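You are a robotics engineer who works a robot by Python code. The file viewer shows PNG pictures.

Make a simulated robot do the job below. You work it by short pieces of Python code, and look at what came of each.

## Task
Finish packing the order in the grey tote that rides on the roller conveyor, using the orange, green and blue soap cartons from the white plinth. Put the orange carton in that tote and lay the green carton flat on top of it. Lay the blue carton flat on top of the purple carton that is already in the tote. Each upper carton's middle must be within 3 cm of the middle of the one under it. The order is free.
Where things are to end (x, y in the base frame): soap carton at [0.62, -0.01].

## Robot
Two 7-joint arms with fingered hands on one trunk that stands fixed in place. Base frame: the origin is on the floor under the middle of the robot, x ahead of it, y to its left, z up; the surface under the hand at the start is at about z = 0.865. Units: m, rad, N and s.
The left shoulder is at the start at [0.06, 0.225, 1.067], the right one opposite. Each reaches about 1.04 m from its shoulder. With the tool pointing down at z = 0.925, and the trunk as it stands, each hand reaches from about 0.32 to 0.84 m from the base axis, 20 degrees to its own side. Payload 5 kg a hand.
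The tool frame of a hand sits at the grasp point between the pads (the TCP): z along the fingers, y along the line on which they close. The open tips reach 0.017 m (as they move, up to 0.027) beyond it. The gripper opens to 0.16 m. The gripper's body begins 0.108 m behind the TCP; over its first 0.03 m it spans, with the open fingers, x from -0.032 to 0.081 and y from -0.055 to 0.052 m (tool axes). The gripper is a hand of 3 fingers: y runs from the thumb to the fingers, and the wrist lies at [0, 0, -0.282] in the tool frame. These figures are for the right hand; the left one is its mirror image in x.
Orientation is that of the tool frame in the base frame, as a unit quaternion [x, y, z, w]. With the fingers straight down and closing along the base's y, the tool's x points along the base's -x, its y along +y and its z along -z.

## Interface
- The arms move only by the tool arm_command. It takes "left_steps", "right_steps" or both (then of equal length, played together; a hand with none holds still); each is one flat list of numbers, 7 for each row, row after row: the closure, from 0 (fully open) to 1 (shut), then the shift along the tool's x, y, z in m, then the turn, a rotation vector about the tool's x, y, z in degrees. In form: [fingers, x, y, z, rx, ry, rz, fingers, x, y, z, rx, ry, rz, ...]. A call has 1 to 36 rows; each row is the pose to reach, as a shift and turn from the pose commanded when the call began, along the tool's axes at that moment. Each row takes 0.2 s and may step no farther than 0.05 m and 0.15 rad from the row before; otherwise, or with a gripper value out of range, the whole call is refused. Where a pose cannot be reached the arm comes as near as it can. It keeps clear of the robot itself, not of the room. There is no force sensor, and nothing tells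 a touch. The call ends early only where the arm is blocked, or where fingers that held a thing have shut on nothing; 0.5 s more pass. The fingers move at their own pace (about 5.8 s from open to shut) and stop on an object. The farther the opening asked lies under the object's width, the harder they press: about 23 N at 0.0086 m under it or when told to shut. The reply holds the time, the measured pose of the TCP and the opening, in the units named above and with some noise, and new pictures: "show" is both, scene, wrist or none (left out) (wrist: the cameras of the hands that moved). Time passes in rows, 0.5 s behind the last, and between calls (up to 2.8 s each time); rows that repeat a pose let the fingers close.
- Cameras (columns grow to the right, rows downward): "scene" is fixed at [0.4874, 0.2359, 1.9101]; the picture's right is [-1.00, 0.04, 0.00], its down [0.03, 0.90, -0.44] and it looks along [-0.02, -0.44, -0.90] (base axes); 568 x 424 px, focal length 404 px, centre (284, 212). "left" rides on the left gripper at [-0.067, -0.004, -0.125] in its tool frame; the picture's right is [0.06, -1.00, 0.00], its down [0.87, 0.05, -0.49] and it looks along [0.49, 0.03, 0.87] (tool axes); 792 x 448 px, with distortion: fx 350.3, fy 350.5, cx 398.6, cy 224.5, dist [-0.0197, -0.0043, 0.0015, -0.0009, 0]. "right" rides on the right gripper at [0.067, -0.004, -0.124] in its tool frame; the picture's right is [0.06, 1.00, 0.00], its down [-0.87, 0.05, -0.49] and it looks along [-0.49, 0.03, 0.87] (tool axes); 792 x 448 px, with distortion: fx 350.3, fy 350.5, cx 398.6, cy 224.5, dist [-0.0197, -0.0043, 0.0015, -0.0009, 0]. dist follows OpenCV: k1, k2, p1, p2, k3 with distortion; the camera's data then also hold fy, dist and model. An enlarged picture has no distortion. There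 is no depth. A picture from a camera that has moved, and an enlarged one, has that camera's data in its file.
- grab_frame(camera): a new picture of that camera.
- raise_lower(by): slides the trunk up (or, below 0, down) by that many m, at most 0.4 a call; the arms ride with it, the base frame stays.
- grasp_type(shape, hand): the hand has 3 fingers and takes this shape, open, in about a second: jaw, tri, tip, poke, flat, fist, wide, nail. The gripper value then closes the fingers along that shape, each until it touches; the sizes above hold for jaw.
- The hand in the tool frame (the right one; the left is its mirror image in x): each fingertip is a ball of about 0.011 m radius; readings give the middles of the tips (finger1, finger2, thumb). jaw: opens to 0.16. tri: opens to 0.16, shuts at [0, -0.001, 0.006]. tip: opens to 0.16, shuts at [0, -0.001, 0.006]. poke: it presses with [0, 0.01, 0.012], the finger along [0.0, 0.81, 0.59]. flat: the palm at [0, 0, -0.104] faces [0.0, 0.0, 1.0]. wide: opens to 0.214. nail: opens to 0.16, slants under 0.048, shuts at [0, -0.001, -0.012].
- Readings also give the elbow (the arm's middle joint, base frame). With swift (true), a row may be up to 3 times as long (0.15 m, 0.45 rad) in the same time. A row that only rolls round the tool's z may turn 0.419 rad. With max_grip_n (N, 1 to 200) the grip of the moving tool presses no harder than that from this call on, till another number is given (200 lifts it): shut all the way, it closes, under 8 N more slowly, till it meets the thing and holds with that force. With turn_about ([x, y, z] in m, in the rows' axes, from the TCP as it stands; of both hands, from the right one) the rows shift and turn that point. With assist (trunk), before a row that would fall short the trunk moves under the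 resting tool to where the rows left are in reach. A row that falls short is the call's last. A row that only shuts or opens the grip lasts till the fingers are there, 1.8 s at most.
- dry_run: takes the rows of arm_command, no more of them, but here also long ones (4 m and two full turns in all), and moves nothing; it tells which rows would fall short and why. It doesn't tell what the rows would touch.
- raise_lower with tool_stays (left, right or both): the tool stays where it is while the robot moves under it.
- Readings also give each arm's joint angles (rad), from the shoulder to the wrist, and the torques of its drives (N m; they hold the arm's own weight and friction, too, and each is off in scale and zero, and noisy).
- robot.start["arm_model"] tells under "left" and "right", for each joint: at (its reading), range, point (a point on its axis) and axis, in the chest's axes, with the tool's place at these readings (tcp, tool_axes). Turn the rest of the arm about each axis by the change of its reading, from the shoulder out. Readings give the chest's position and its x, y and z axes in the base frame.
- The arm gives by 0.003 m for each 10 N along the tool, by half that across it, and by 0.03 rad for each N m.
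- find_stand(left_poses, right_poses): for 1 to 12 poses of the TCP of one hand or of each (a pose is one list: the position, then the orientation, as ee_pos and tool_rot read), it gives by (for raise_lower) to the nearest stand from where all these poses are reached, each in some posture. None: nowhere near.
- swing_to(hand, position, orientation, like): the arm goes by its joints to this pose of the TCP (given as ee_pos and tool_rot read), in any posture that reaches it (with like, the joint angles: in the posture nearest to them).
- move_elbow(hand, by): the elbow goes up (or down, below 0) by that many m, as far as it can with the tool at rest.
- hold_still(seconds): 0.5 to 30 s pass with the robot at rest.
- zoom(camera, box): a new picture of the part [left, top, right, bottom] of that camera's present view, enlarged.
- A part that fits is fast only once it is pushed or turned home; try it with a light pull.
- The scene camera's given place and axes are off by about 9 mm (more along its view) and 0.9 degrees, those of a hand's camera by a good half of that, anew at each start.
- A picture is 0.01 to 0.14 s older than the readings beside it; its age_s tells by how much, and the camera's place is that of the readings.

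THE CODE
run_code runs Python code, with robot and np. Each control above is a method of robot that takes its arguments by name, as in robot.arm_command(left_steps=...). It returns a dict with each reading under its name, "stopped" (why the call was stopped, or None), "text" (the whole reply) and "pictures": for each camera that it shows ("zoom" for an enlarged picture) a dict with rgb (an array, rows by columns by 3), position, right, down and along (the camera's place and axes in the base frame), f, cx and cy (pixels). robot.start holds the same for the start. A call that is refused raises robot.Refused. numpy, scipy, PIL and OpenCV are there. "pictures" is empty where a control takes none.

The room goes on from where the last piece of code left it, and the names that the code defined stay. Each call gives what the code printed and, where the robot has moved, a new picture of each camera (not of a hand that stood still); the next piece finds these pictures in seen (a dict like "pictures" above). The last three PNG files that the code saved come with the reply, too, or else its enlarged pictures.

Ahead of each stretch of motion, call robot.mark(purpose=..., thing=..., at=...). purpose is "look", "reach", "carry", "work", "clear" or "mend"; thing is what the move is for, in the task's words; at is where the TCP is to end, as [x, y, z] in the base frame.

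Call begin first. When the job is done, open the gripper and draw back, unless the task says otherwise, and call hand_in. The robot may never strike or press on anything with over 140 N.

Request:
begin()

```text
The code runs in /workdir/runs/start0.
time_s: 0.0
left_ee_pos: [0.5327, -0.0046, 1.1145]
left_tool_rot: [0.0, 1.0, 0.0, 0.0]
left_width: 0.1599
left_shape: jaw
left_fingertips: [[-0.0149, 0.0907, 0.0057], [0.0146, 0.0911, 0.0062], [0.0005, -0.0918, 0.0054]]
left_joint angles: [-0.661, 0.52, -0.08, 1.442, -0.754, 1.66, 1.731]
left_joint torques: [-4.82, -14.4, 2.35, -8.05, -0.03, -0.06, 0.09]
left_elbow: [0.2439, 0.2076, 1.4254]
right_ee_pos: [0.4754, -0.5408, 1.1025]
right_tool_rot: [0.001, 1.0, 0.002, 0.001]
right_width: 0.1602
right_shape: jaw
right_fingertips: [[0.0153, 0.0905, 0.0071], [-0.0148, 0.0899, 0.0066], [-0.0003, -0.0918, 0.004]]
right_joint angles: [0.674, 0.157, 0.293, 1.487, -0.871, 1.651, -2.403]
right_joint torques: [-7.01, -15.98, 7.3, -7.64, 0.04, -0.07, 0.08]
right_elbow: [0.1429, -0.4123, 1.4141]
trunk travel left (down, up): [-0.455, 0.135]
chest position: [-0.0007, -0.0008, 1.0677]
chest axes: [[1.0, 0.0002, -0.0001], [-0.0002, 1.0, 0.0001], [0.0001, -0.0001, 1.0]]
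at 0 s; pictures: scene, right, left
```

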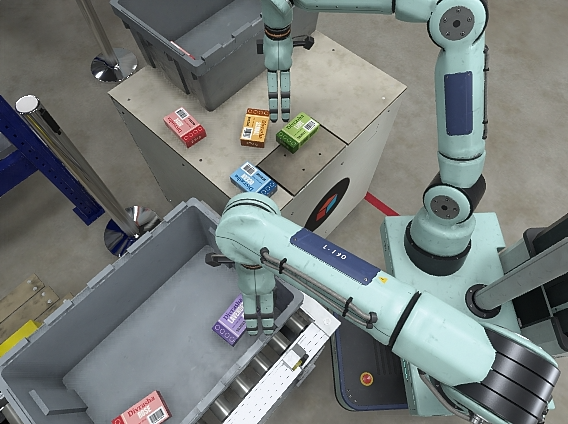

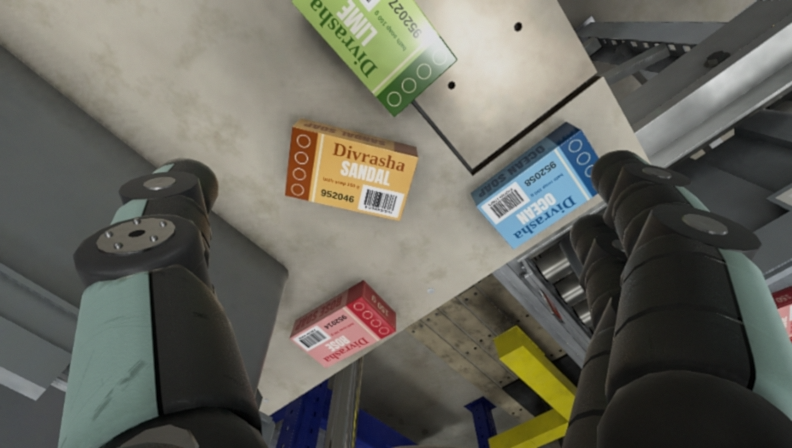

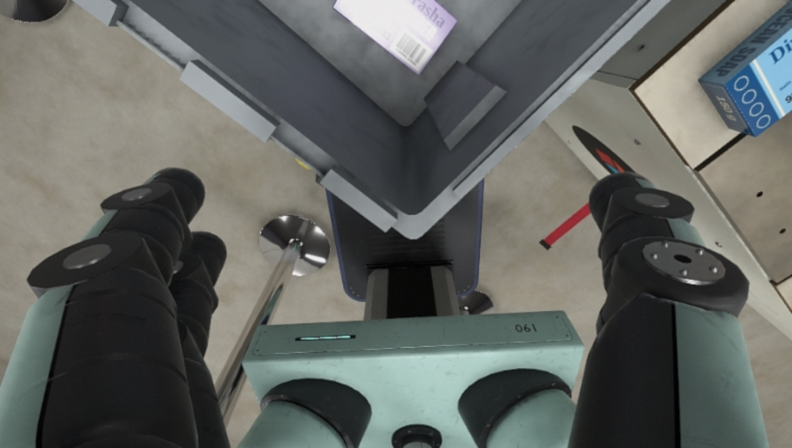

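```python
import json
print({k:(v if k not in('pictures','text') else None) for k,v in robot.start.items()})
for k,p in robot.start['pictures'].items():
    print(k,{a:b for a,b in p.items() if a!='rgb'})
from PIL import Image
P0=robot.start['pictures']
Z={}
for n,b in dict(a=(150,80,340,222),b=(160,250,350,392),c=(0,180,330,424)).items():
    r=robot.zoom(camera='scene',box=list(b))
    Z[n]=r['pictures']['zoom']
    print({a:b for a,b in Z[n].items() if a!='rgb'},Z[n]['rgb'].shape)
    Image.fromarray(Z[n]['rgb']).save(f'z_{n}.png')
```

```text
{'stopped': None, 'text': None, 'time_s': 0.0, 'left_ee_pos': [0.5327, -0.0046, 1.1145], 'left_tool_rot': [0.0, 1.0, 0.0, 0.0], 'left_width': 0.1599, 'left_shape': 'jaw', 'left_fingertips': [[-0.0149, 0.0907, 0.0057], [0.0146, 0.0911, 0.0062], [0.0005, -0.0918, 0.0054]], 'left_joint angles': [-0.661, 0.52, -0.08, 1.442, -0.754, 1.66, 1.731], 'left_joint torques': [-4.82, -14.4, 2.35, -8.05, -0.03, -0.06, 0.09], 'left_elbow': [0.2439, 0.2076, 1.4254], 'right_ee_pos': [0.4754, -0.5408, 1.1025], 'right_tool_rot': [0.001, 1.0, 0.002, 0.001], 'right_width': 0.1602, 'right_shape': 'jaw', 'right_fingertips': [[0.0153, 0.0905, 0.0071], [-0.0148, 0.0899, 0.0066], [-0.0003, -0.0918, 0.004]], 'right_joint angles': [0.674, 0.157, 0.293, 1.487, -0.871, 1.651, -2.403], 'right_joint torques': [-7.01, -15.98, 7.3, -7.64, 0.04, -0.07, 0.08], 'right_elbow': [0.1429, -0.4123, 1.4141], 'trunk travel left (down, up)': [-0.455, 0.135], 'chest position': [-0.0007, -0.0008, 1.0677], 'chest axes': [[1.0, 0.0002, -0.0001], [-0.0002, 1.0, 0.0001], [0.0001, -0.0001, 1.0]], 'pictures': None, 'arm_model': {'left': {'at': [-0.66218, 0.52028, -0.08063, 1.44094, -0.75346, 1.65981, 1.73172], 'range': [[-2.25147, 2.25147], [-1.46608, 2.05949], [-2.56563, 2.56563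], [0.03491, 2.56563], [-2.86234, 2.86234], [-2.86234, 2.86234], [-3.00197, 3.00197]], 'point': [[0.0599, 0.1664, -0.1604], [0.0599, 0.2249, 0.0001], [0.1072, 0.2262, 0.1109], [0.2458, 0.2054, 0.3577], [0.345, 0.1407, 0.374], [0.5315, -0.0043, 0.3301], [0.5315, -0.0043, 0.2601]], 'axis': [[-0.0001, 0.343, 0.9393], [0.6149, 0.7408, -0.2705], [-0.392, -0.0105, -0.9199], [0.5578, 0.7925, -0.2467], [-0.7762, 0.6033, 0.183], [0.1381, 0.8552, 0.4995], [0.0, 0.0008, 1.0]], 'slides': [False, False, False, False, False, False, False], 'tcp': [0.5316, -0.0045, 0.0483], 'tool_axes': [[-1.0, -0.0007, 0.0], [-0.0007, 1.0, -0.0008], [0.0, -0.0008, -1.0]]}, 'right': {'at': [0.6744, 0.15708, 0.29409, 1.48772, -0.87092, 1.65021, -2.40419], 'range': [[-2.25147, 2.25147], [-1.46608, 2.05949], [-2.56563, 2.56563], [0.03491, 2.56563], [-2.86234, 2.86234], [-2.86234, 2.86234], [-3.00197, 3.00197]], 'point': [[0.0599, -0.1662, -0.1603], [0.0599, -0.2247, 0.0001], [0.0746, -0.2765, 0.1079], [0.1447, -0.4088, 0.349], [0.2512, -0.4613, 0.3631], [0.4738, -0.5395, 0.3174], [0.4739, -0.5394, 0.2474]], 'axis': [[0.0001, 0.3428, -0.9394], [0.6244, 0.7338, 0.2678], [0.1221, -0.4303, 0.8944], [0.3739, 0.8547, 0.3601], [0.9264, -0.3251, -0.1902], [0.6418, 0.5822, -0.4992], [0.0008, 0.0008, -1.0]], 'slides': [False, False, False, False, False, False, False], 'tcp': [0.4741, -0.5392, 0.0357], 'tool_axes': [[-1.0, 0.0008, -0.0008], [0.0008, 1.0, 0.0008], [0.0008, 0.0008, -1.0]]}}}
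scene {'position': array([0.4874, 0.2359, 1.9101]), 'right': array([-0.9993,  0.0365,  0.    ]), 'down': array([ 0.0328,  0.8974, -0.44  ]), 'along': array([-0.0161, -0.4397, -0.898 ]), 'f': 403.7, 'cx': 284.0, 'cy': 212.0, 'age_s': 0.02}
right {'position': array([ 0.4077, -0.5436,  1.2264]), 'right': array([-0.0622,  0.9981,  0.0015]), 'down': array([0.8683, 0.0534, 0.4931]), 'along': array([ 0.4921,  0.0319, -0.8699]), 'f': 350.3, 'cx': 398.6, 'cy': 224.5, 'fy': 350.5, 'dist': array([-0.0197, -0.0043,  0.0015, -0.0009,  0.    ]), 'model': 'radial', 'age_s': 0.028}
left {'position': array([ 0.5987, -0.0085,  1.2408]), 'right': array([-0.0602, -0.9982,  0.001 ]), 'down': array([-0.8691,  0.053 ,  0.4918]), 'along': array([-0.491 ,  0.0287, -0.8707]), 'f': 350.3, 'cx': 398.6, 'cy': 224.5, 'fy': 350.5, 'dist': array([-0.0197, -0.0043,  0.0015, -0.0009,  0.    ]), 'model': 'radial', 'age_s': 0.04}
{'position': array([0.4874, 0.2359, 1.9101]), 'right': array([-0.9993,  0.0365,  0.    ]), 'down': array([ 0.0328,  0.8974, -0.44  ]), 'along': array([-0.0161, -0.4397, -0.898 ]), 'f': 1205.4, 'cx': 400.5, 'cy': 394.1, 'age_s': 0.02} (424, 568, 3)
{'position': array([0.4874, 0.2359, 1.9101]), 'right': array([-0.9993,  0.0365,  0.    ]), 'down': array([ 0.0328,  0.8974, -0.44  ]), 'along': array([-0.0161, -0.4397, -0.898 ]), 'f': 1205.4, 'cx': 370.6, 'cy': -113.5, 'age_s': 0.02} (424, 568, 3)
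{'position': array([0.4874, 0.2359, 1.9101]), 'right': array([-0.9993,  0.0365,  0.    ]), 'down': array([ 0.0328,  0.8974, -0.44  ]), 'along': array([-0.0161, -0.4397, -0.898 ]), 'f': 694.8, 'cx': 488.8, 'cy': 59.1, 'age_s': 0.02} (424, 568, 3)
at 0 s; pictures: z_a.png, z_b.png, z_c.png
```

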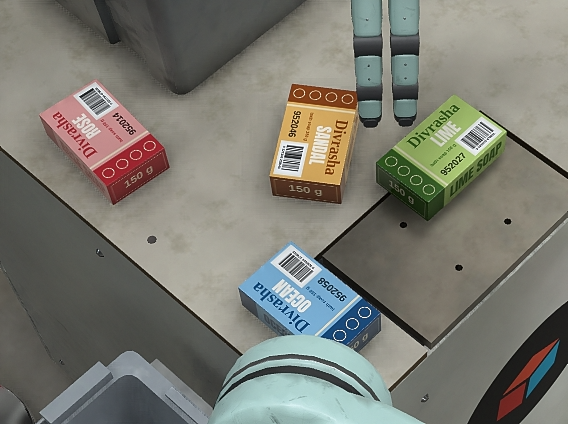

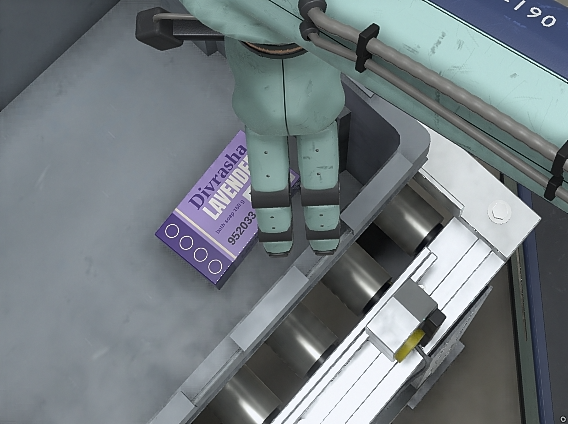

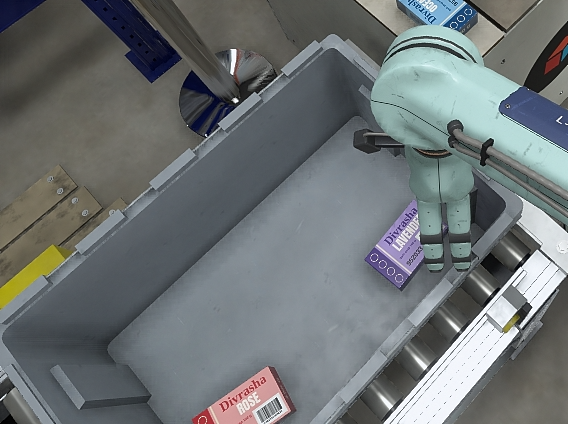

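```python
def zoom(cam,box,name,scale=2):
    r=robot.zoom(camera=cam,box=list(box))
    p=r['pictures']['zoom']; Z[name]=p
    im=Image.fromarray(p['rgb'])
    if scale!=1: im=im.resize((im.width*scale,im.height*scale),Image.LANCZOS)
    im.save(f'z_{name}.png'); p['scale']=scale
    print(name,p['rgb'].shape,p['f'],p['cx'],p['cy'])
    return p
zoom('scene',(230,95,325,166),'s1')
zoom('scene',(205,140,300,211),'s2')
zoom('scene',(190,280,285,351),'s3')
```

```text
s1 (424, 568, 3) 2410.8 322.8 698.7
s2 (424, 568, 3) 2410.8 472.1 430.0
s3 (424, 568, 3) 2410.8 561.7 -406.1
at 0 s; pictures: z_s1.png, z_s2.png, z_s3.png
```

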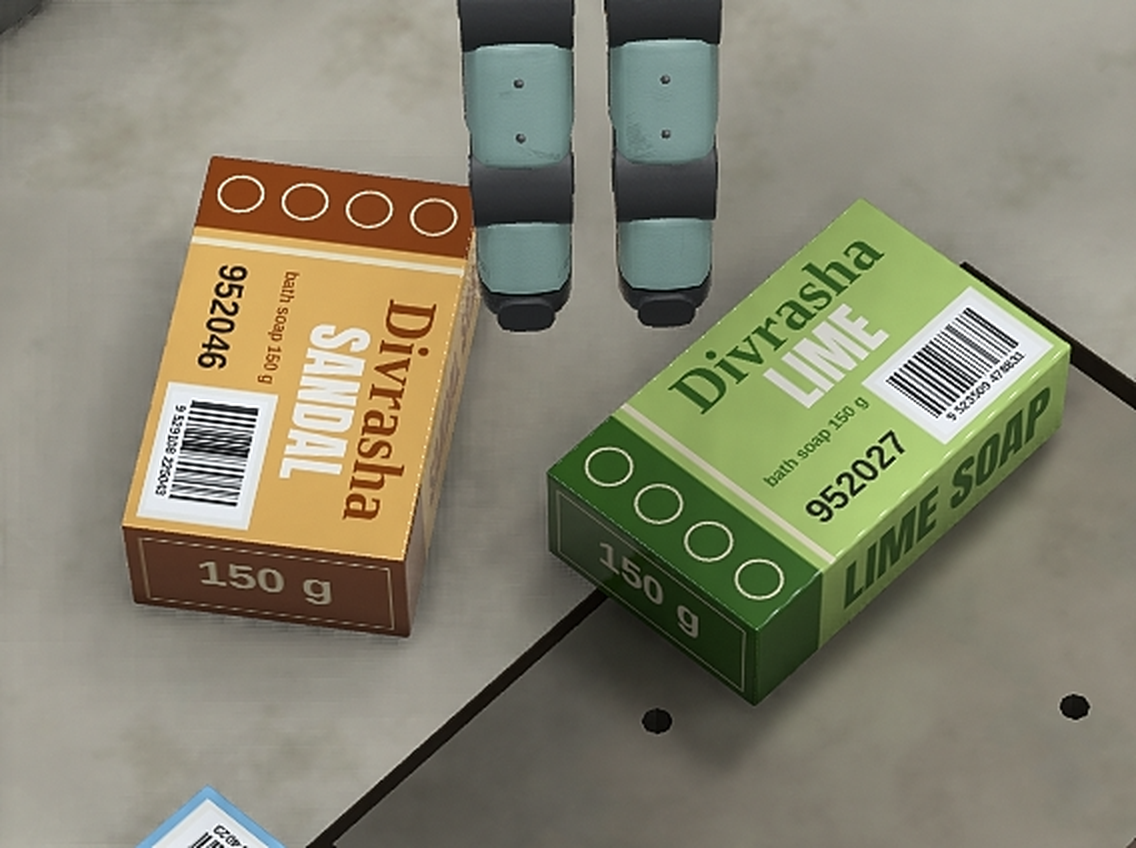

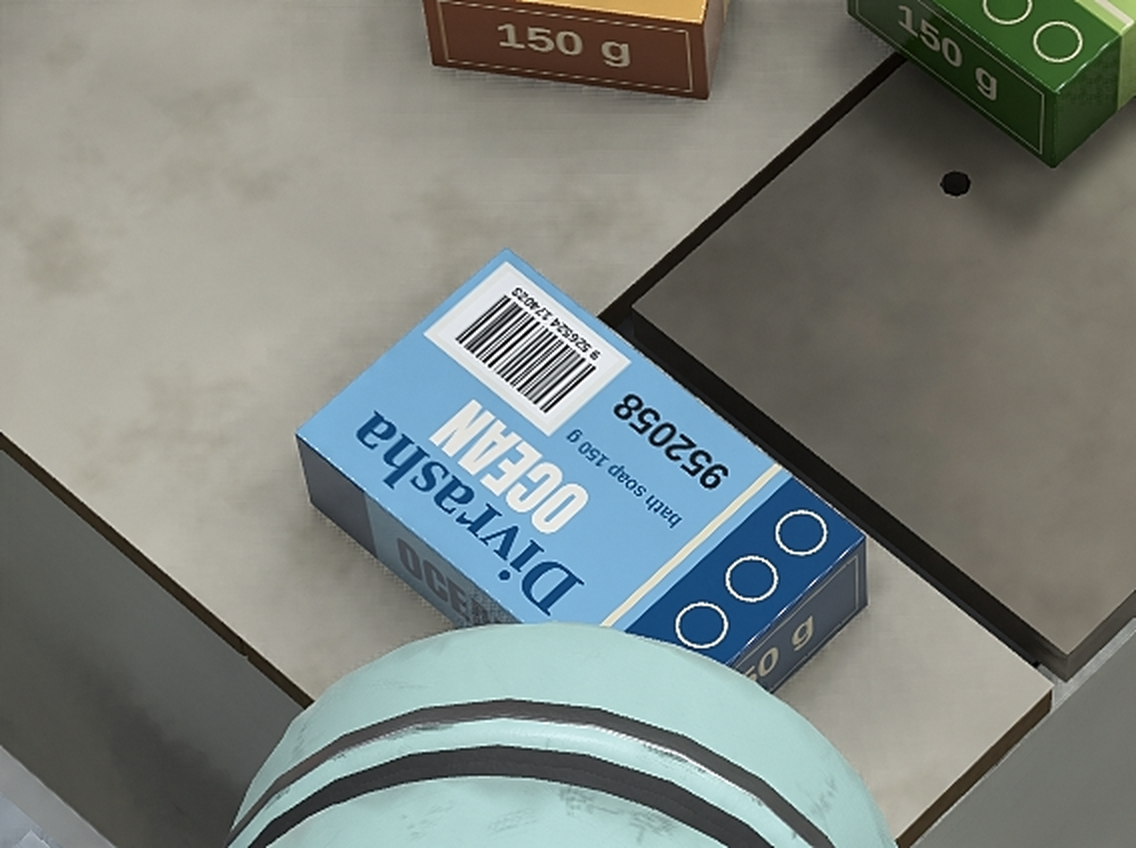

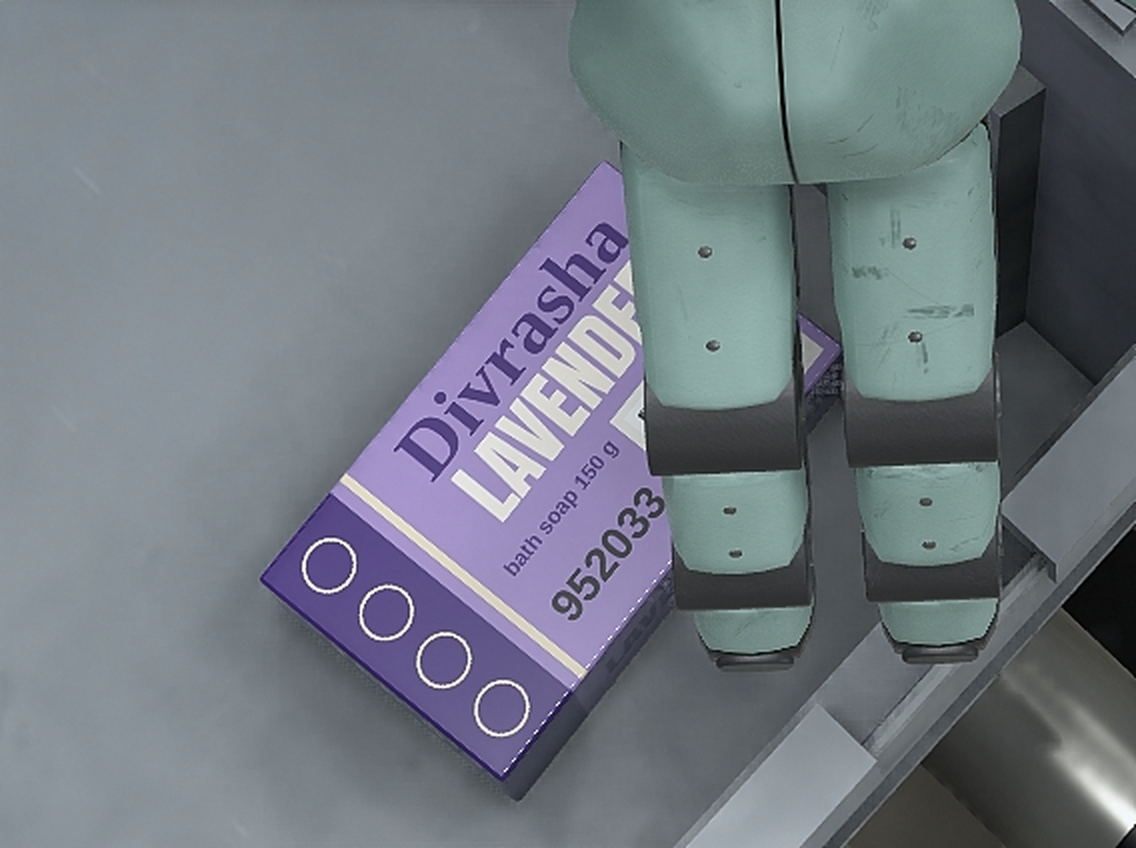

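```python
zoom('right',(230,0,626,224),'r1',scale=2)
zoom('right',(400,100,680,258),'r2',scale=2)
zoom('left',(260,0,700,249),'l1',scale=2)
```

```text
r1 (447, 792, 3) 681.7 335.5 448.0
r2 (447, 792, 3) 968.6 -3.9 353.3
l1 (447, 792, 3) 608.0 246.5 404.4
at 0 s; pictures: z_r1.png, z_r2.png, z_l1.png
```

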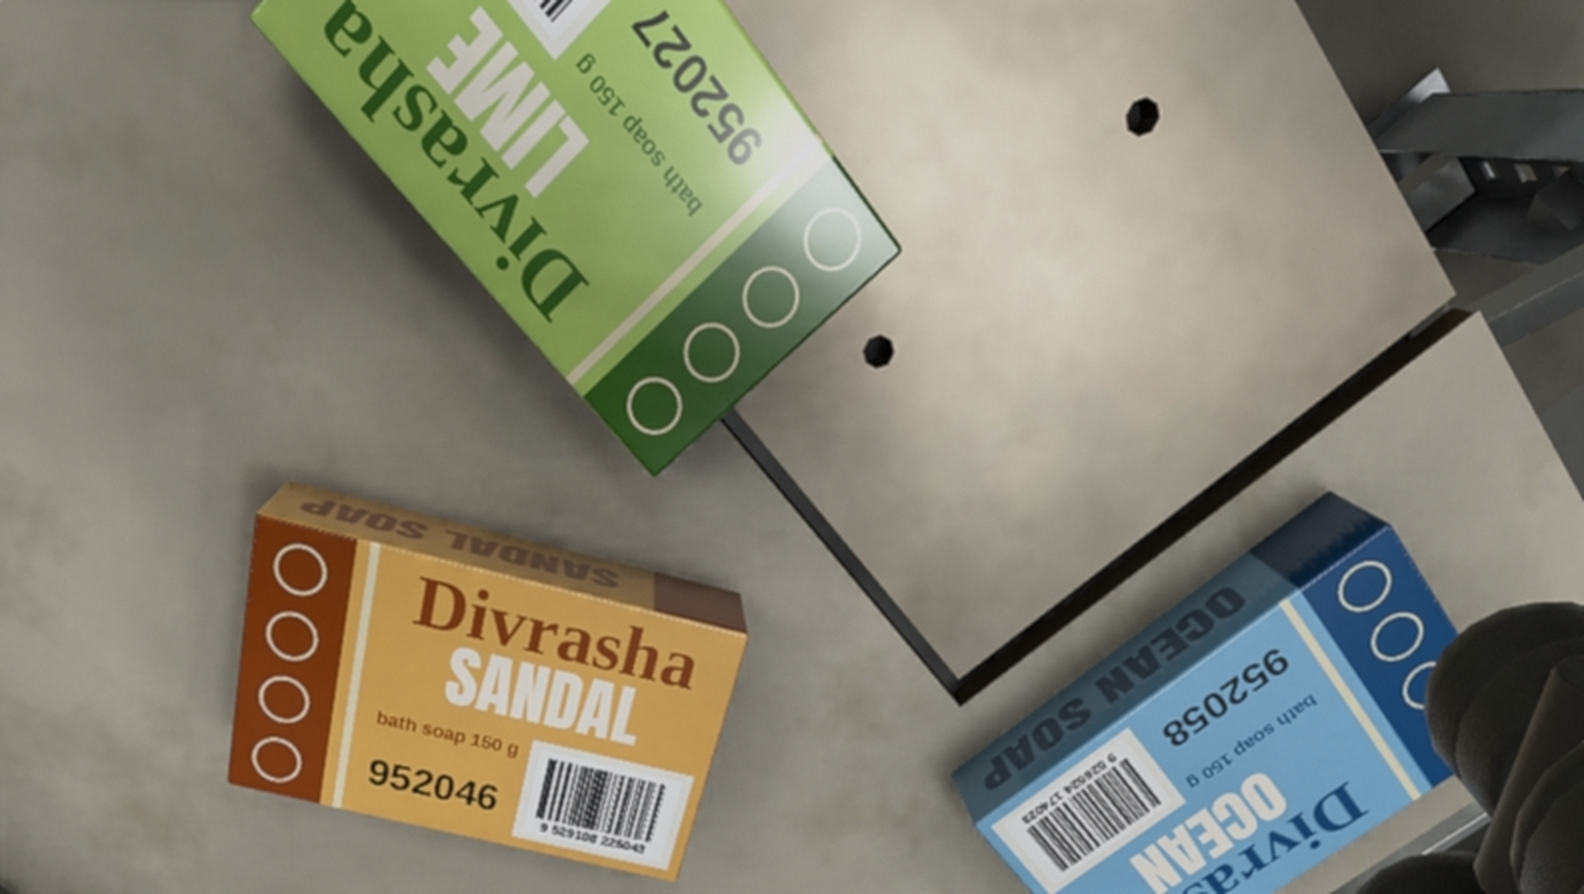

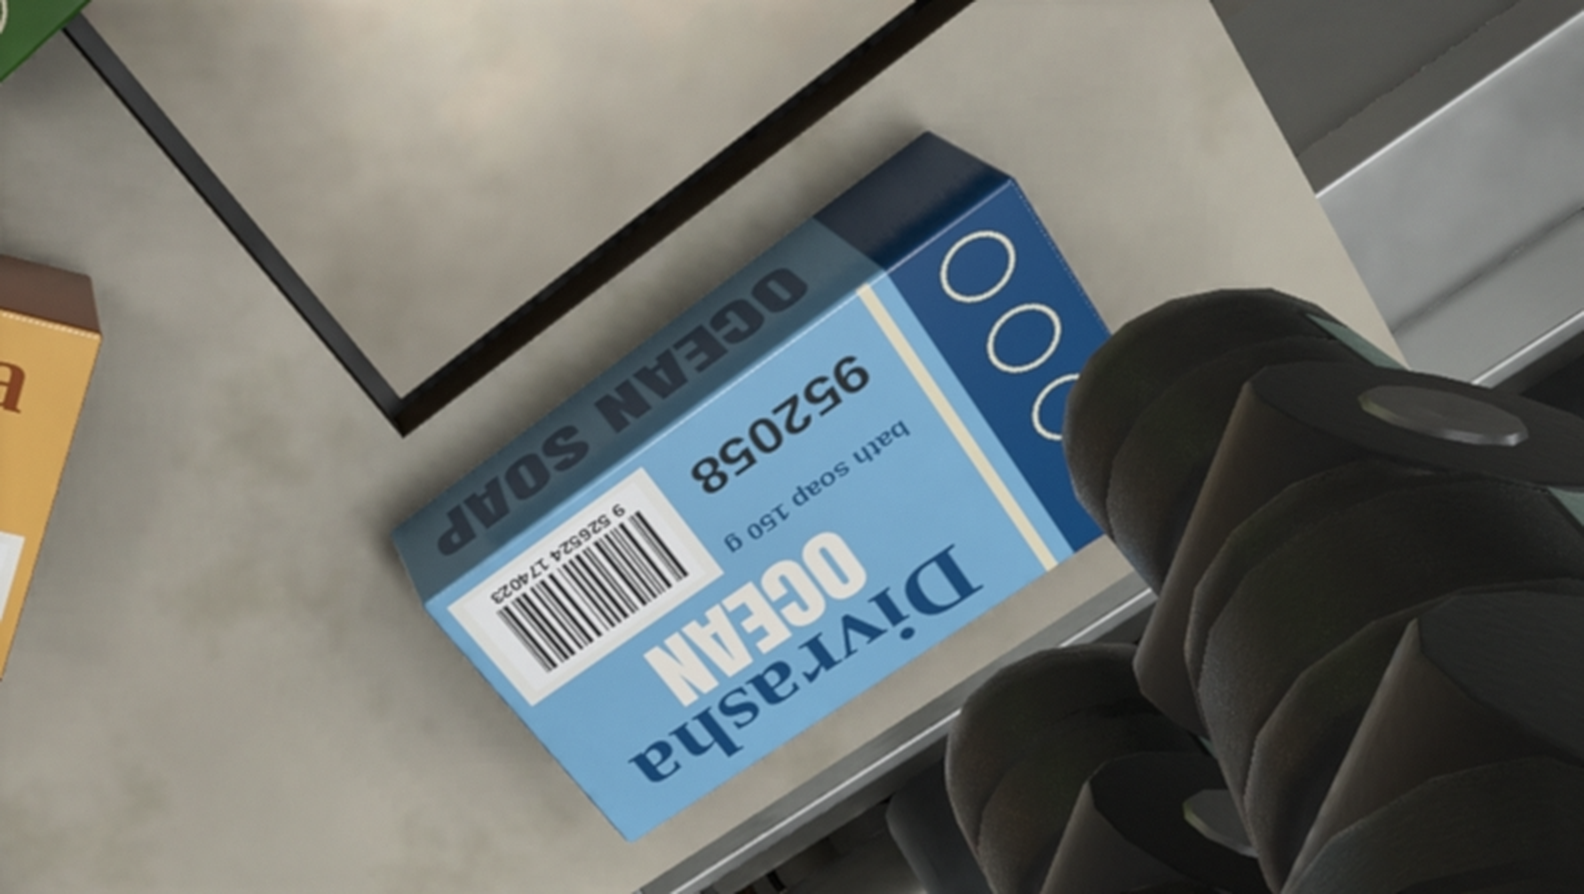

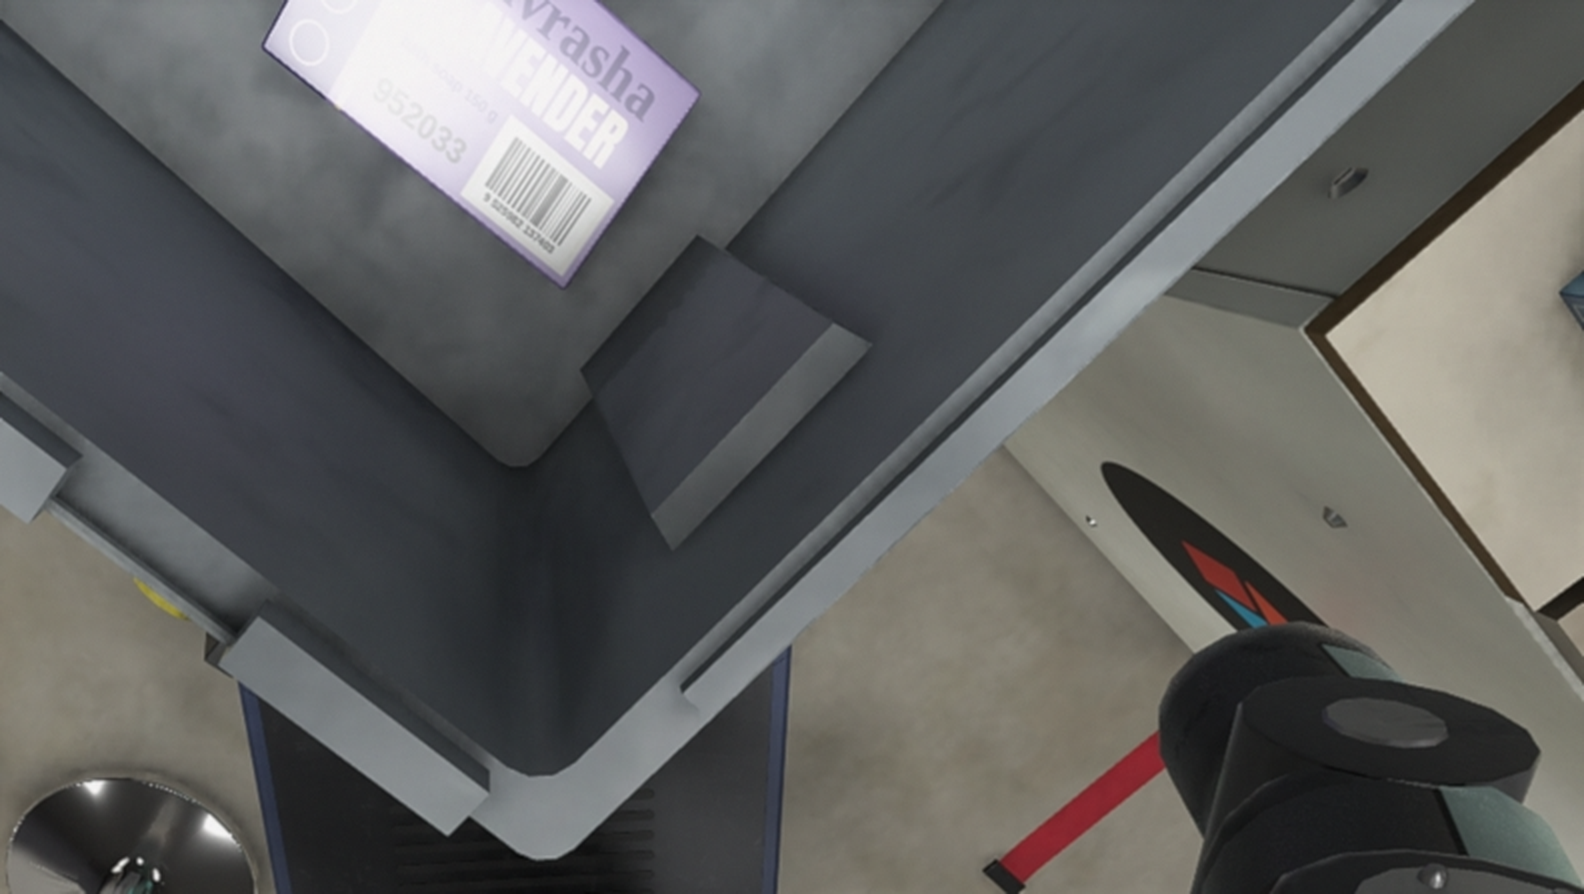

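```python
import cv2
def ray(p,uv):
    s=p.get('scale',1)
    u,v=uv[0]/s,uv[1]/s
    if 'dist' in p and p['dist'] is not None:
        K=np.array([[p['f'],0,p['cx']],[0,p.get('fy',p['f']),p['cy']],[0,0,1]])
        x,y=cv2.undistortPoints(np.array([[[u,v]]],float),K,np.array(p['dist']))[0,0]
    else:
        x,y=(u-p['cx'])/p['f'],(v-p['cy'])/p['f']
    d=np.array(p['along'])+x*np.array(p['right'])+y*np.array(p['down'])
    return np.array(p['position']),d/np.linalg.norm(d)
def tri(*obs):
    A=np.zeros((3,3));b=np.zeros(3);rs=[]
    for p,uv in obs:
        o,d=ray(p,uv);M=np.eye(3)-np.outer(d,d);A+=M;b+=M@o;rs.append((o,M))
    X=np.linalg.solve(A,b)
    return X,[np.linalg.norm(M@(X-o)) for o,M in rs]
def onz(p,uv,z):
    o,d=ray(p,uv);return o+d*(z-o[2])/d[2]
def proj(p,X):
    v=np.array(X)-p['position'];a=v@p['along'];x=v@p['right']/a;y=v@p['down']/a
    if 'dist' in p:
        k1,k2,p1,p2,k3=p['dist'];r2=x*x+y*y;c=1+k1*r2+k2*r2*r2
        x,y=x*c+2*p1*x*y+p2*(r2+2*x*x),y*c+p1*(r2+2*y*y)+2*p2*x*y
    return np.array([p['cx']+p['f']*x,p['cy']+p.get('fy',p['f'])*y])*p.get('scale',1)
np.set_printoptions(precision=4,suppress=True,linewidth=160)
pts={'O1':(('s1',(211,156)),('r1',(228,781))),'O3':(('s1',(405,560)),('r1',(747,633))),'O4':(('s1',(122,526)),('r1',(676,880))),'O3b':(('s1',(410,636)),('r1',(740,594))),
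'G1':(('s1',(547,472)),('r1',(655,475))),'G2':(('s1',(756,628)),('r1',(901,249))),'G3':(('s1',(862,198)),('r1',(251,17))),
'B1':(('s2',(506,248)),('r2',(427,604))),'B2':(('s2',(296,434)),('r2',(632,842))),'B3':(('s2',(866,535)),('r2',(1013,179))),'B3b':(('s2',(867,606)),('r2',(928,131))),
'hole':(('s1',(656,720)),('r1',(878,351))),
'P1':(('s3',(606,161)),('l1',(700,95))),'P2':(('s3',(840,346)),('l1',(564,288))),'P3':(('s3',(503,780)),('l1',(263,45))),
'rimcorner':(('b',(428,135)),('l1',(545,858)))}
T={}
for k,o in pts.items():
    X,e=tri(*[(Z[n],uv) for n,uv in o]);T[k]=X;print(k,X,np.round(e,4))
for a,b in [('O1','O4'),('O3','O4'),('O3','O3b'),('G1','G2'),('G1','G3'),('B1','B2'),('B1','B3'),('B3','B3b'),('P1','P2'),('P2','P3')]:
    print(a,b,np.linalg.norm(T[a]-T[b]))
print({a:b for a,b in Z['r1'].items() if a!='rgb'})
```

```text
O1 [ 0.5757 -0.6571  0.873 ] [0.0023 0.0023]
O3 [ 0.5233 -0.5155  0.8772] [0.0006 0.0006]
O4 [ 0.5977 -0.5291  0.8782] [0.0015 0.0015]
O3b [ 0.5234 -0.5158  0.8426] [0.0006 0.0006]
G1 [ 0.4848 -0.5424  0.8766] [0.0002 0.0002]
G2 [ 0.431  -0.4887  0.8792] [0.0014 0.0014]
G3 [ 0.3946 -0.6369  0.8692] [0.0015 0.0015]
B1 [ 0.5742 -0.4456  0.8801] [0.0006 0.0006]
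B2 [ 0.6266 -0.3923  0.8811] [0.0011 0.0011]
B3 [ 0.4846 -0.3571  0.8818] [0.0003 0.0003]
B3b [ 0.4847 -0.3571  0.8459] [0.0005 0.0005]
hole [ 0.4573 -0.4856  0.8433] [0.0009 0.0009]
P1 [ 0.6049 -0.0868  0.7033] [0.0026 0.0026]
P2 [ 0.5441 -0.0307  0.7374] [0.0032 0.0032]
P3 [0.6264 0.0698 0.7387] [0.0005 0.0005]
rimcorner [ 0.4316 -0.0088  0.9686] [0.004 0.004]
O1 O4 0.1300094398634006
O3 O4 0.07566440791675327
O3 O3b 0.03458749840015681
G1 G2 0.07601078387501733
G1 G3 0.13079714680511953
B1 B2 0.07473126164258868
B1 B3 0.1259941015143316
B3 B3b 0.03585266406457739
P1 P2 0.08945524634265667
P2 P3 0.1298469293071074
{'position': array([ 0.4077, -0.5436,  1.2264]), 'right': array([-0.0622,  0.9981,  0.0015]), 'down': array([0.8683, 0.0534, 0.4931]), 'along': array([ 0.4921,  0.0319, -0.8699]), 'f': 681.7, 'cx': 335.5, 'cy': 448.0, 'age_s': 0.028, 'scale': 2}
at 0 s; pictures: none, as the robot has not moved
```

```python
from scipy.spatial.transform import Rotation as Rot, Slerp
S=robot.start
for h,n in(('right','s1'),('left','s3')):
    R=Rot.from_quat(S[h+'_tool_rot'])
    for t in S[h+'_fingertips']:
        X=np.array(S[h+'_ee_pos'])+R.apply(t);print(h,X,proj(Z[n],X),proj(Z[n],X-[0,0,0.011]))
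zoom('scene',(230,10,330,130),'s4')
zoom('scene',(190,230,340,342),'s5')
zoom('left',(560,0,792,160),'l2')
print(proj(Z['s4'],P0['right']['position']),proj(Z['s5'],P0['left']['position']))
```

```text
right [ 0.4603 -0.4502  1.0957] [655.1268 192.225 ] [655.0366 226.0032]
right [ 0.4904 -0.4509  1.0963] [514.6005 192.1034] [515.8416 225.9053]
right [ 0.4755 -0.6326  1.0981] [ 559.5446 -435.857 ] [ 560.3028 -398.888 ]
left [0.5476 0.0861 1.1088] [720.0422 540.7108] [725.0581 553.2652]
left [0.5181 0.0865 1.1083] [901.534  537.0354] [904.2904 549.6237]
left [ 0.5322 -0.0964  1.1091] [ 806.1329 -501.5917] [ 809.7163 -478.4164]
s4 (424, 568, 3) 1426.4 298.1 713.7
s5 (424, 568, 3) 1528.3 355.9 -68.1
l2 (447, 792, 3) 900.3 -301.1 614.0
[748.6458 232.3423] [192.1636 204.7008]
at 0 s; pictures: z_s4.png, z_s5.png, z_l2.png
```

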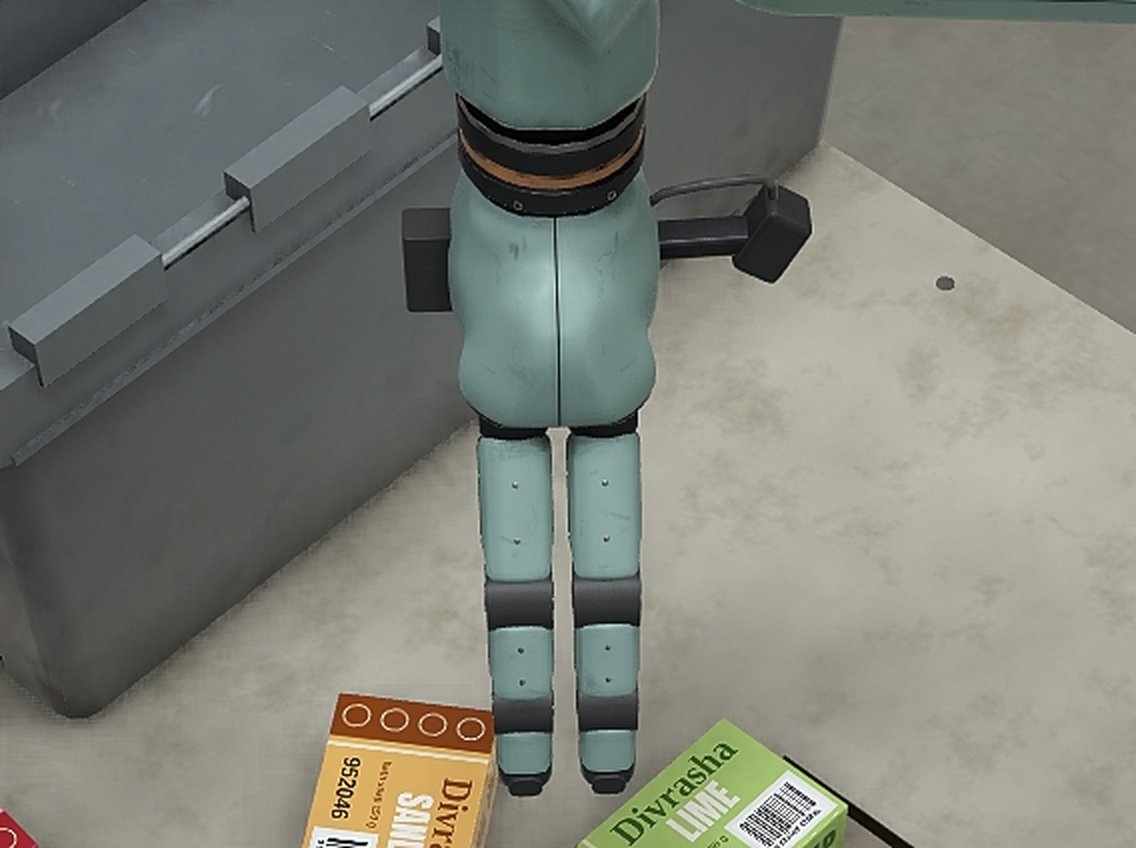

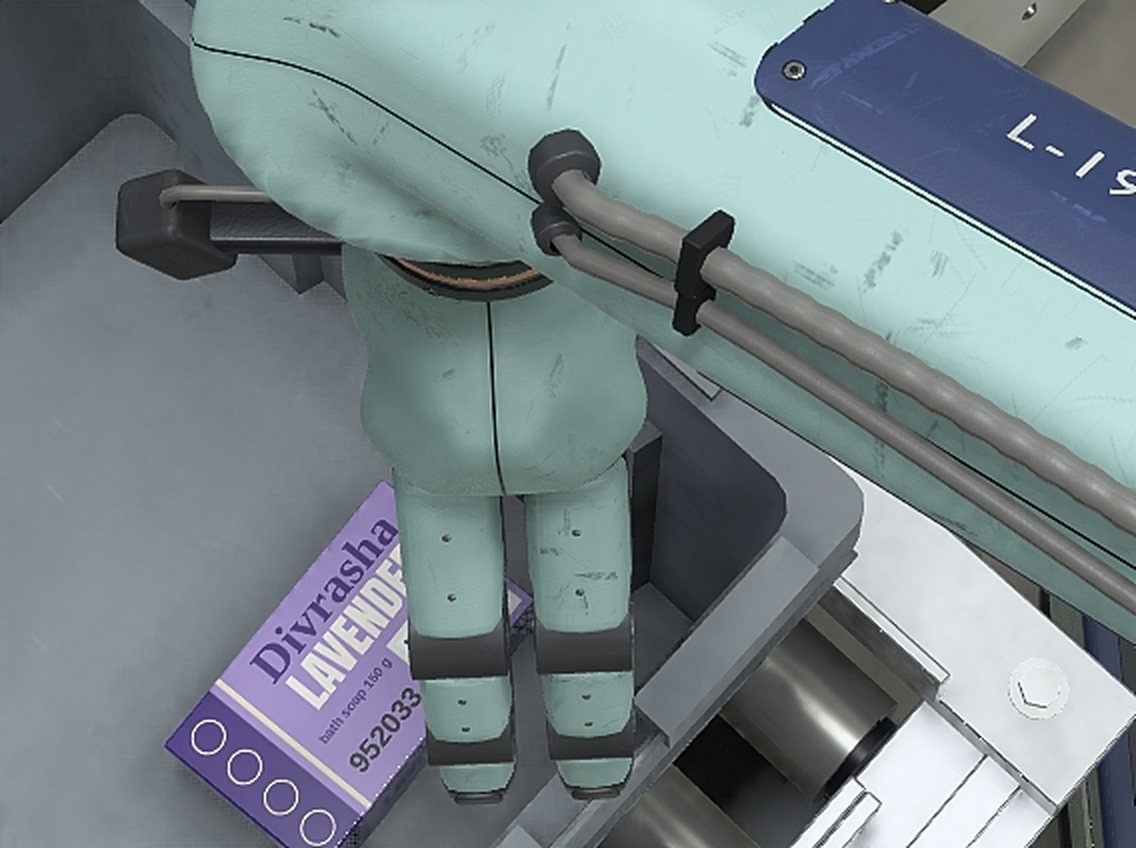

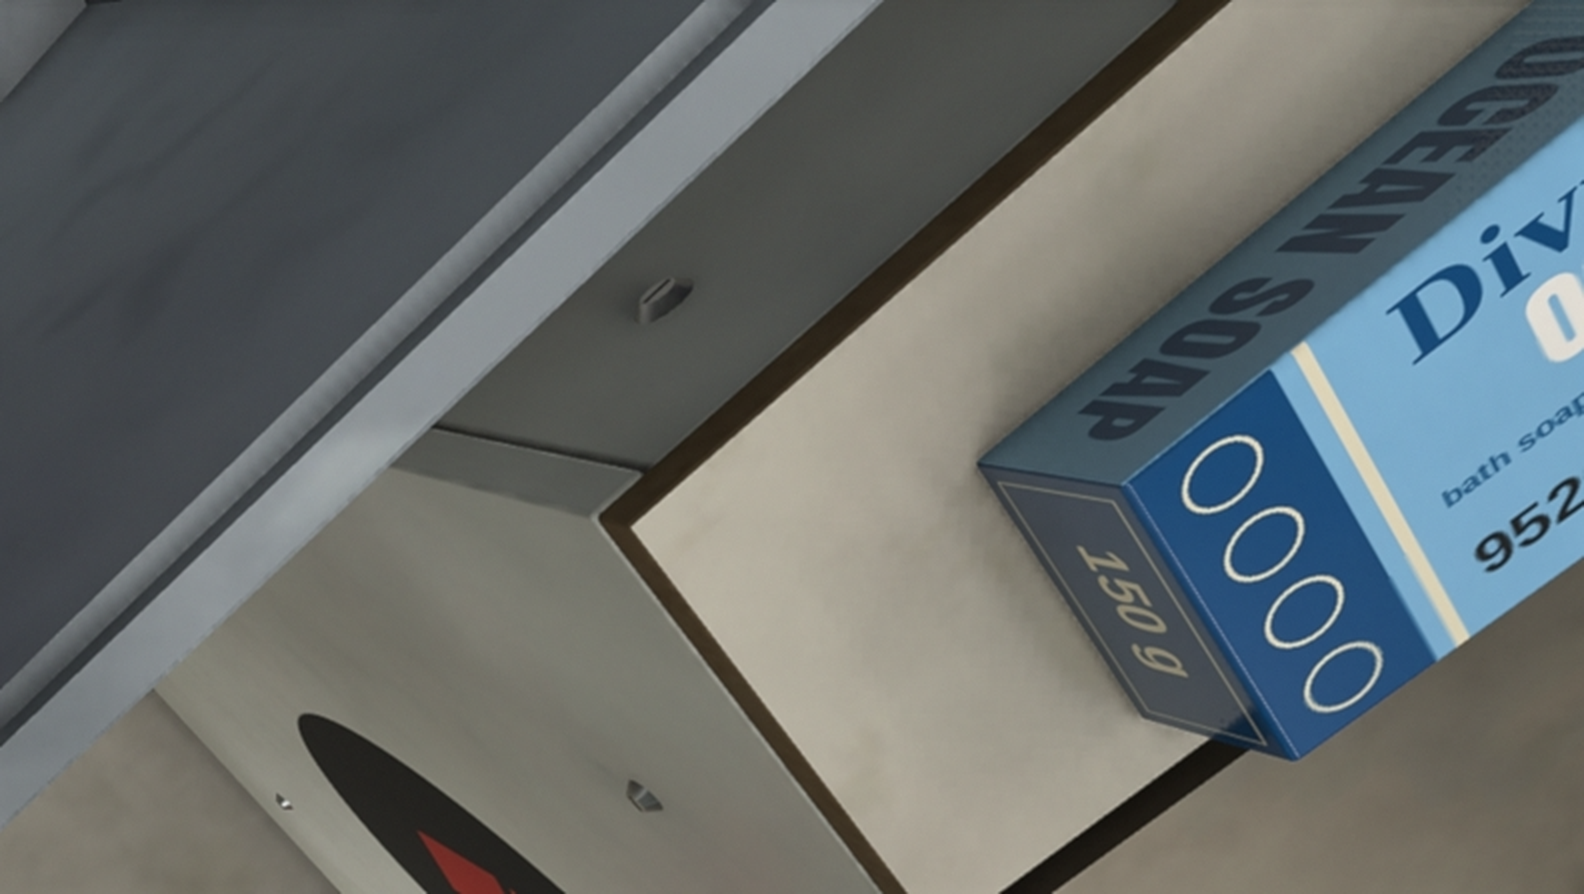

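```python
from scipy.optimize import least_squares
for n in Z: Z[n]['cam']={'r':'right','l':'left'}.get(n[0],'scene')
for k in P0: P0[k]['cam']=k; Z['0'+k]=P0[k]
def corr(p,c):
    B=np.array([p['right'],p['down'],p['along']]).T
    B2=B@Rot.from_rotvec(c[3:]).as_matrix()
    q=dict(p);q['position']=p['position']+B@c[:3];q['right'],q['down'],q['along']=B2.T
    return q
OBS=[('O',-1,-1,1,'s1',(211,156)),('O',-1,-1,1,'r1',(228,781)),('O',-1,1,1,'r1',(257,514)),('O',-1,1,0,'r1',(290,482)),
('O',1,1,1,'s1',(405,560)),('O',1,1,1,'r1',(747,633)),('O',1,-1,1,'s1',(122,526)),('O',1,-1,1,'r1',(676,880)),('O',1,1,0,'s1',(410,636)),('O',1,1,0,'r1',(740,594)),('O',1,-1,0,'s1',(134,602)),
('G',-1,1,1,'s1',(547,472)),('G',-1,1,1,'r1',(655,475)),('G',-1,-1,1,'s1',(756,628)),('G',-1,-1,1,'r1',(899,249)),('G',1,1,1,'s1',(862,198)),('G',1,1,1,'r1',(251,17)),('G',1,-1,1,'s1',(1070,342)),('G',-1,-1,0,'s1',(755,704)),('G',-1,1,0,'s1',(550,551)),
('B',1,-1,1,'s2',(506,248)),('B',1,-1,1,'r2',(427,604)),('B',1,1,1,'s2',(296,434)),('B',1,1,1,'r2',(632,842)),('B',-1,-1,1,'s2',(866,535)),('B',-1,-1,1,'r2',(1013,179)),('B',-1,-1,0,'s2',(867,606)),('B',-1,-1,0,'r2',(928,131)),('B',1,-1,0,'r2',(390,535)),('B',1,1,0,'s2',(309,503)),
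('B',-1,1,1,'l2',(1124,485)),('B',-1,1,0,'l2',(978,463)),('B',-1,-1,1,'l2',(1296,761)),('B',-1,-1,0,'l2',(1143,716)),
('P',1,1,1,'s3',(606,161)),('P',1,1,1,'l1',(700,95)),('P',1,-1,1,'s3',(840,346)),('P',1,-1,1,'l1',(564,288)),('P',-1,-1,1,'s3',(503,780)),('P',-1,-1,1,'l1',(263,45)),('P',-1,1,1,'s3',(260,579)),('P',-1,-1,0,'s3',(517,802))]
FIX=[((0.4603,-0.4502,1.0962),'s1',(666,280),8),((0.4904,-0.4502,1.0962),'s1',(524,284),8),((0.5476,0.0863,1.1086),'s3',(754,612),10),((0.5179,0.0863,1.1086),'s3',(939,605),10)]
CI={'scene':0,'right':1,'left':2}
def corner(pose,dims,sx,sy,t):
    x,y,z,a=pose;c,s=np.cos(a),np.sin(a);u,v=sx*dims[0]/2,sy*dims[1]/2
    return np.array([x+c*u-s*v,y+s*u+c*v,z+t*dims[2]])
INIT={'O':(.55,-.58,1.4,'p'),'G':(.41,-.56,-2.3,'p'),'B':(.555,-.375,-.78,'p'),'P':(.62,-.01,-2.2,'t')}
def ba(verbose=True):
    names=list(INIT)
    x0=np.r_[np.zeros(18),.12,.072,.034,.86,.7,np.array([INIT[n][:3] for n in names]).ravel()]
    def unpack(x):
        zs={'p':x[21],'t':x[22],'u':x[22]+x[20]}
        return x[:18].reshape(3,6),x[18:21],{n:np.array([x[23+3*i],x[24+3*i],zs[INIT[n][3]],x[25+3*i]]) for i,n in enumerate(names)}
    def res(x):
        C,d,ps=unpack(x);r=[];cc={}
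        def g(n):
            if n not in cc: cc[n]=corr(Z[n],C[CI[Z[n]['cam']]])
            return cc[n]
        for k,sx,sy,t,n,uv in OBS: r+=list((proj(g(n),corner(ps[k],d,sx,sy,t))-uv)/2.5)
        for X,n,uv,s in FIX: r+=list((proj(g(n),X)-uv)/s)
        r+=list(C[0]/[.006,.006,.01,.012,.012,.012])+list(C[1]/[.003,.003,.005,.007,.007,.007])+list(C[2]/[.003,.003,.005,.007,.007,.007])
        return np.array(r)
    s=least_squares(res,x0,x_scale=.01,loss='soft_l1',f_scale=2)
    C,d,ps=unpack(s.x);sd=np.sqrt(np.diag(np.linalg.inv(s.jac.T@s.jac)))
    if verbose:
        print('cost',s.cost,'\n',C,'\ndims',d,'sd',sd[18:26]);[print(k,v[:3],np.degrees(v[3])) for k,v in ps.items()]
        r=res(s.x)
        for i,o in enumerate(OBS+FIX):
            if np.abs(r[2*i:2*i+2]).max()>1.8: print(o,r[2*i:2*i+2])
    return C,d,ps
C,dims,PS=ba()
```

```text
cost 16.276418639657336 
 [[-0.0049 -0.0097 -0.0095  0.005   0.0019  0.005 ]
 [-0.0048  0.008  -0.0075 -0.0032  0.0034  0.0037]
 [ 0.001  -0.0008 -0.001   0.0035  0.0007  0.0056]] 
dims [0.1241 0.0737 0.0339] sd [0.0007 0.0004 0.0004 0.0045 0.0054 0.0016 0.0035 0.0044]
O [ 0.5488 -0.5877  0.8676] 79.2513857468587
G [ 0.416  -0.5639  0.8676] -134.80172697216426
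B [ 0.5571 -0.3822  0.8676] -44.86397214905905
P [ 0.6165 -0.0097  0.741 ] -129.8188098381543
at 0 s; pictures: none, as the robot has not moved
```

```python
def cz(n): return corr(Z[n],C[CI[Z[n]['cam']]])
print('hinge corner',tri((cz('s5'),(781,535)),(cz('l1'),(489,790))))
print('hinge corner2',tri((cz('s5'),(819,566)),(cz('l1'),(450,835))))
print('rim corner in',tri((cz('s5'),(786,505)),(cz('l1'),(543,776))))
print('rim corner out',tri((cz('s5'),(863,505)),(cz('l1'),(543,860))))
print('block top',tri((cz('s5'),(662,433)),(cz('l1'),(672,549))))
print('block bottom',tri((cz('s5'),(650,583)),(cz('l1'),(590,398))))
zoom('scene',(100,170,300,320),'t1');zoom('scene',(0,290,180,424),'t2');zoom('scene',(90,0,350,194),'t3')
for n in('t1','t2','t3'):Z[n]['cam']='scene'
```

```text
hinge corner (array([ 0.4617, -0.0012,  0.9855]), [np.float64(0.0004271651255808864), np.float64(0.00042716512558091483)])
hinge corner2 (array([0.4506, 0.0091, 0.9867]), [np.float64(0.0003792104599844469), np.float64(0.0003792104599845044)])
rim corner in (array([ 0.459 , -0.0139,  0.9742]), [np.float64(0.00015949802285336717), np.float64(0.0001594980228533651)])
rim corner out (array([ 0.4349, -0.0128,  0.9748]), [np.float64(0.0001805772001414094), np.float64(0.00018057720014142052)])
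block top (array([ 0.4976, -0.0531,  0.9216]), [np.float64(0.0003997683512983988), np.float64(0.00039976835129845907)])
block bottom (array([ 0.5052, -0.0438,  0.7487]), [np.float64(0.00021762160605679149), np.float64(0.00021762160605681382)])
t1 (424, 568, 3) 1141.1 521.4 118.7
t2 (424, 568, 3) 1273.9 896.2 -245.0
t3 (424, 568, 3) 881.9 423.8 463.1
at 0 s; pictures: z_t1.png, z_t2.png, z_t3.png
```

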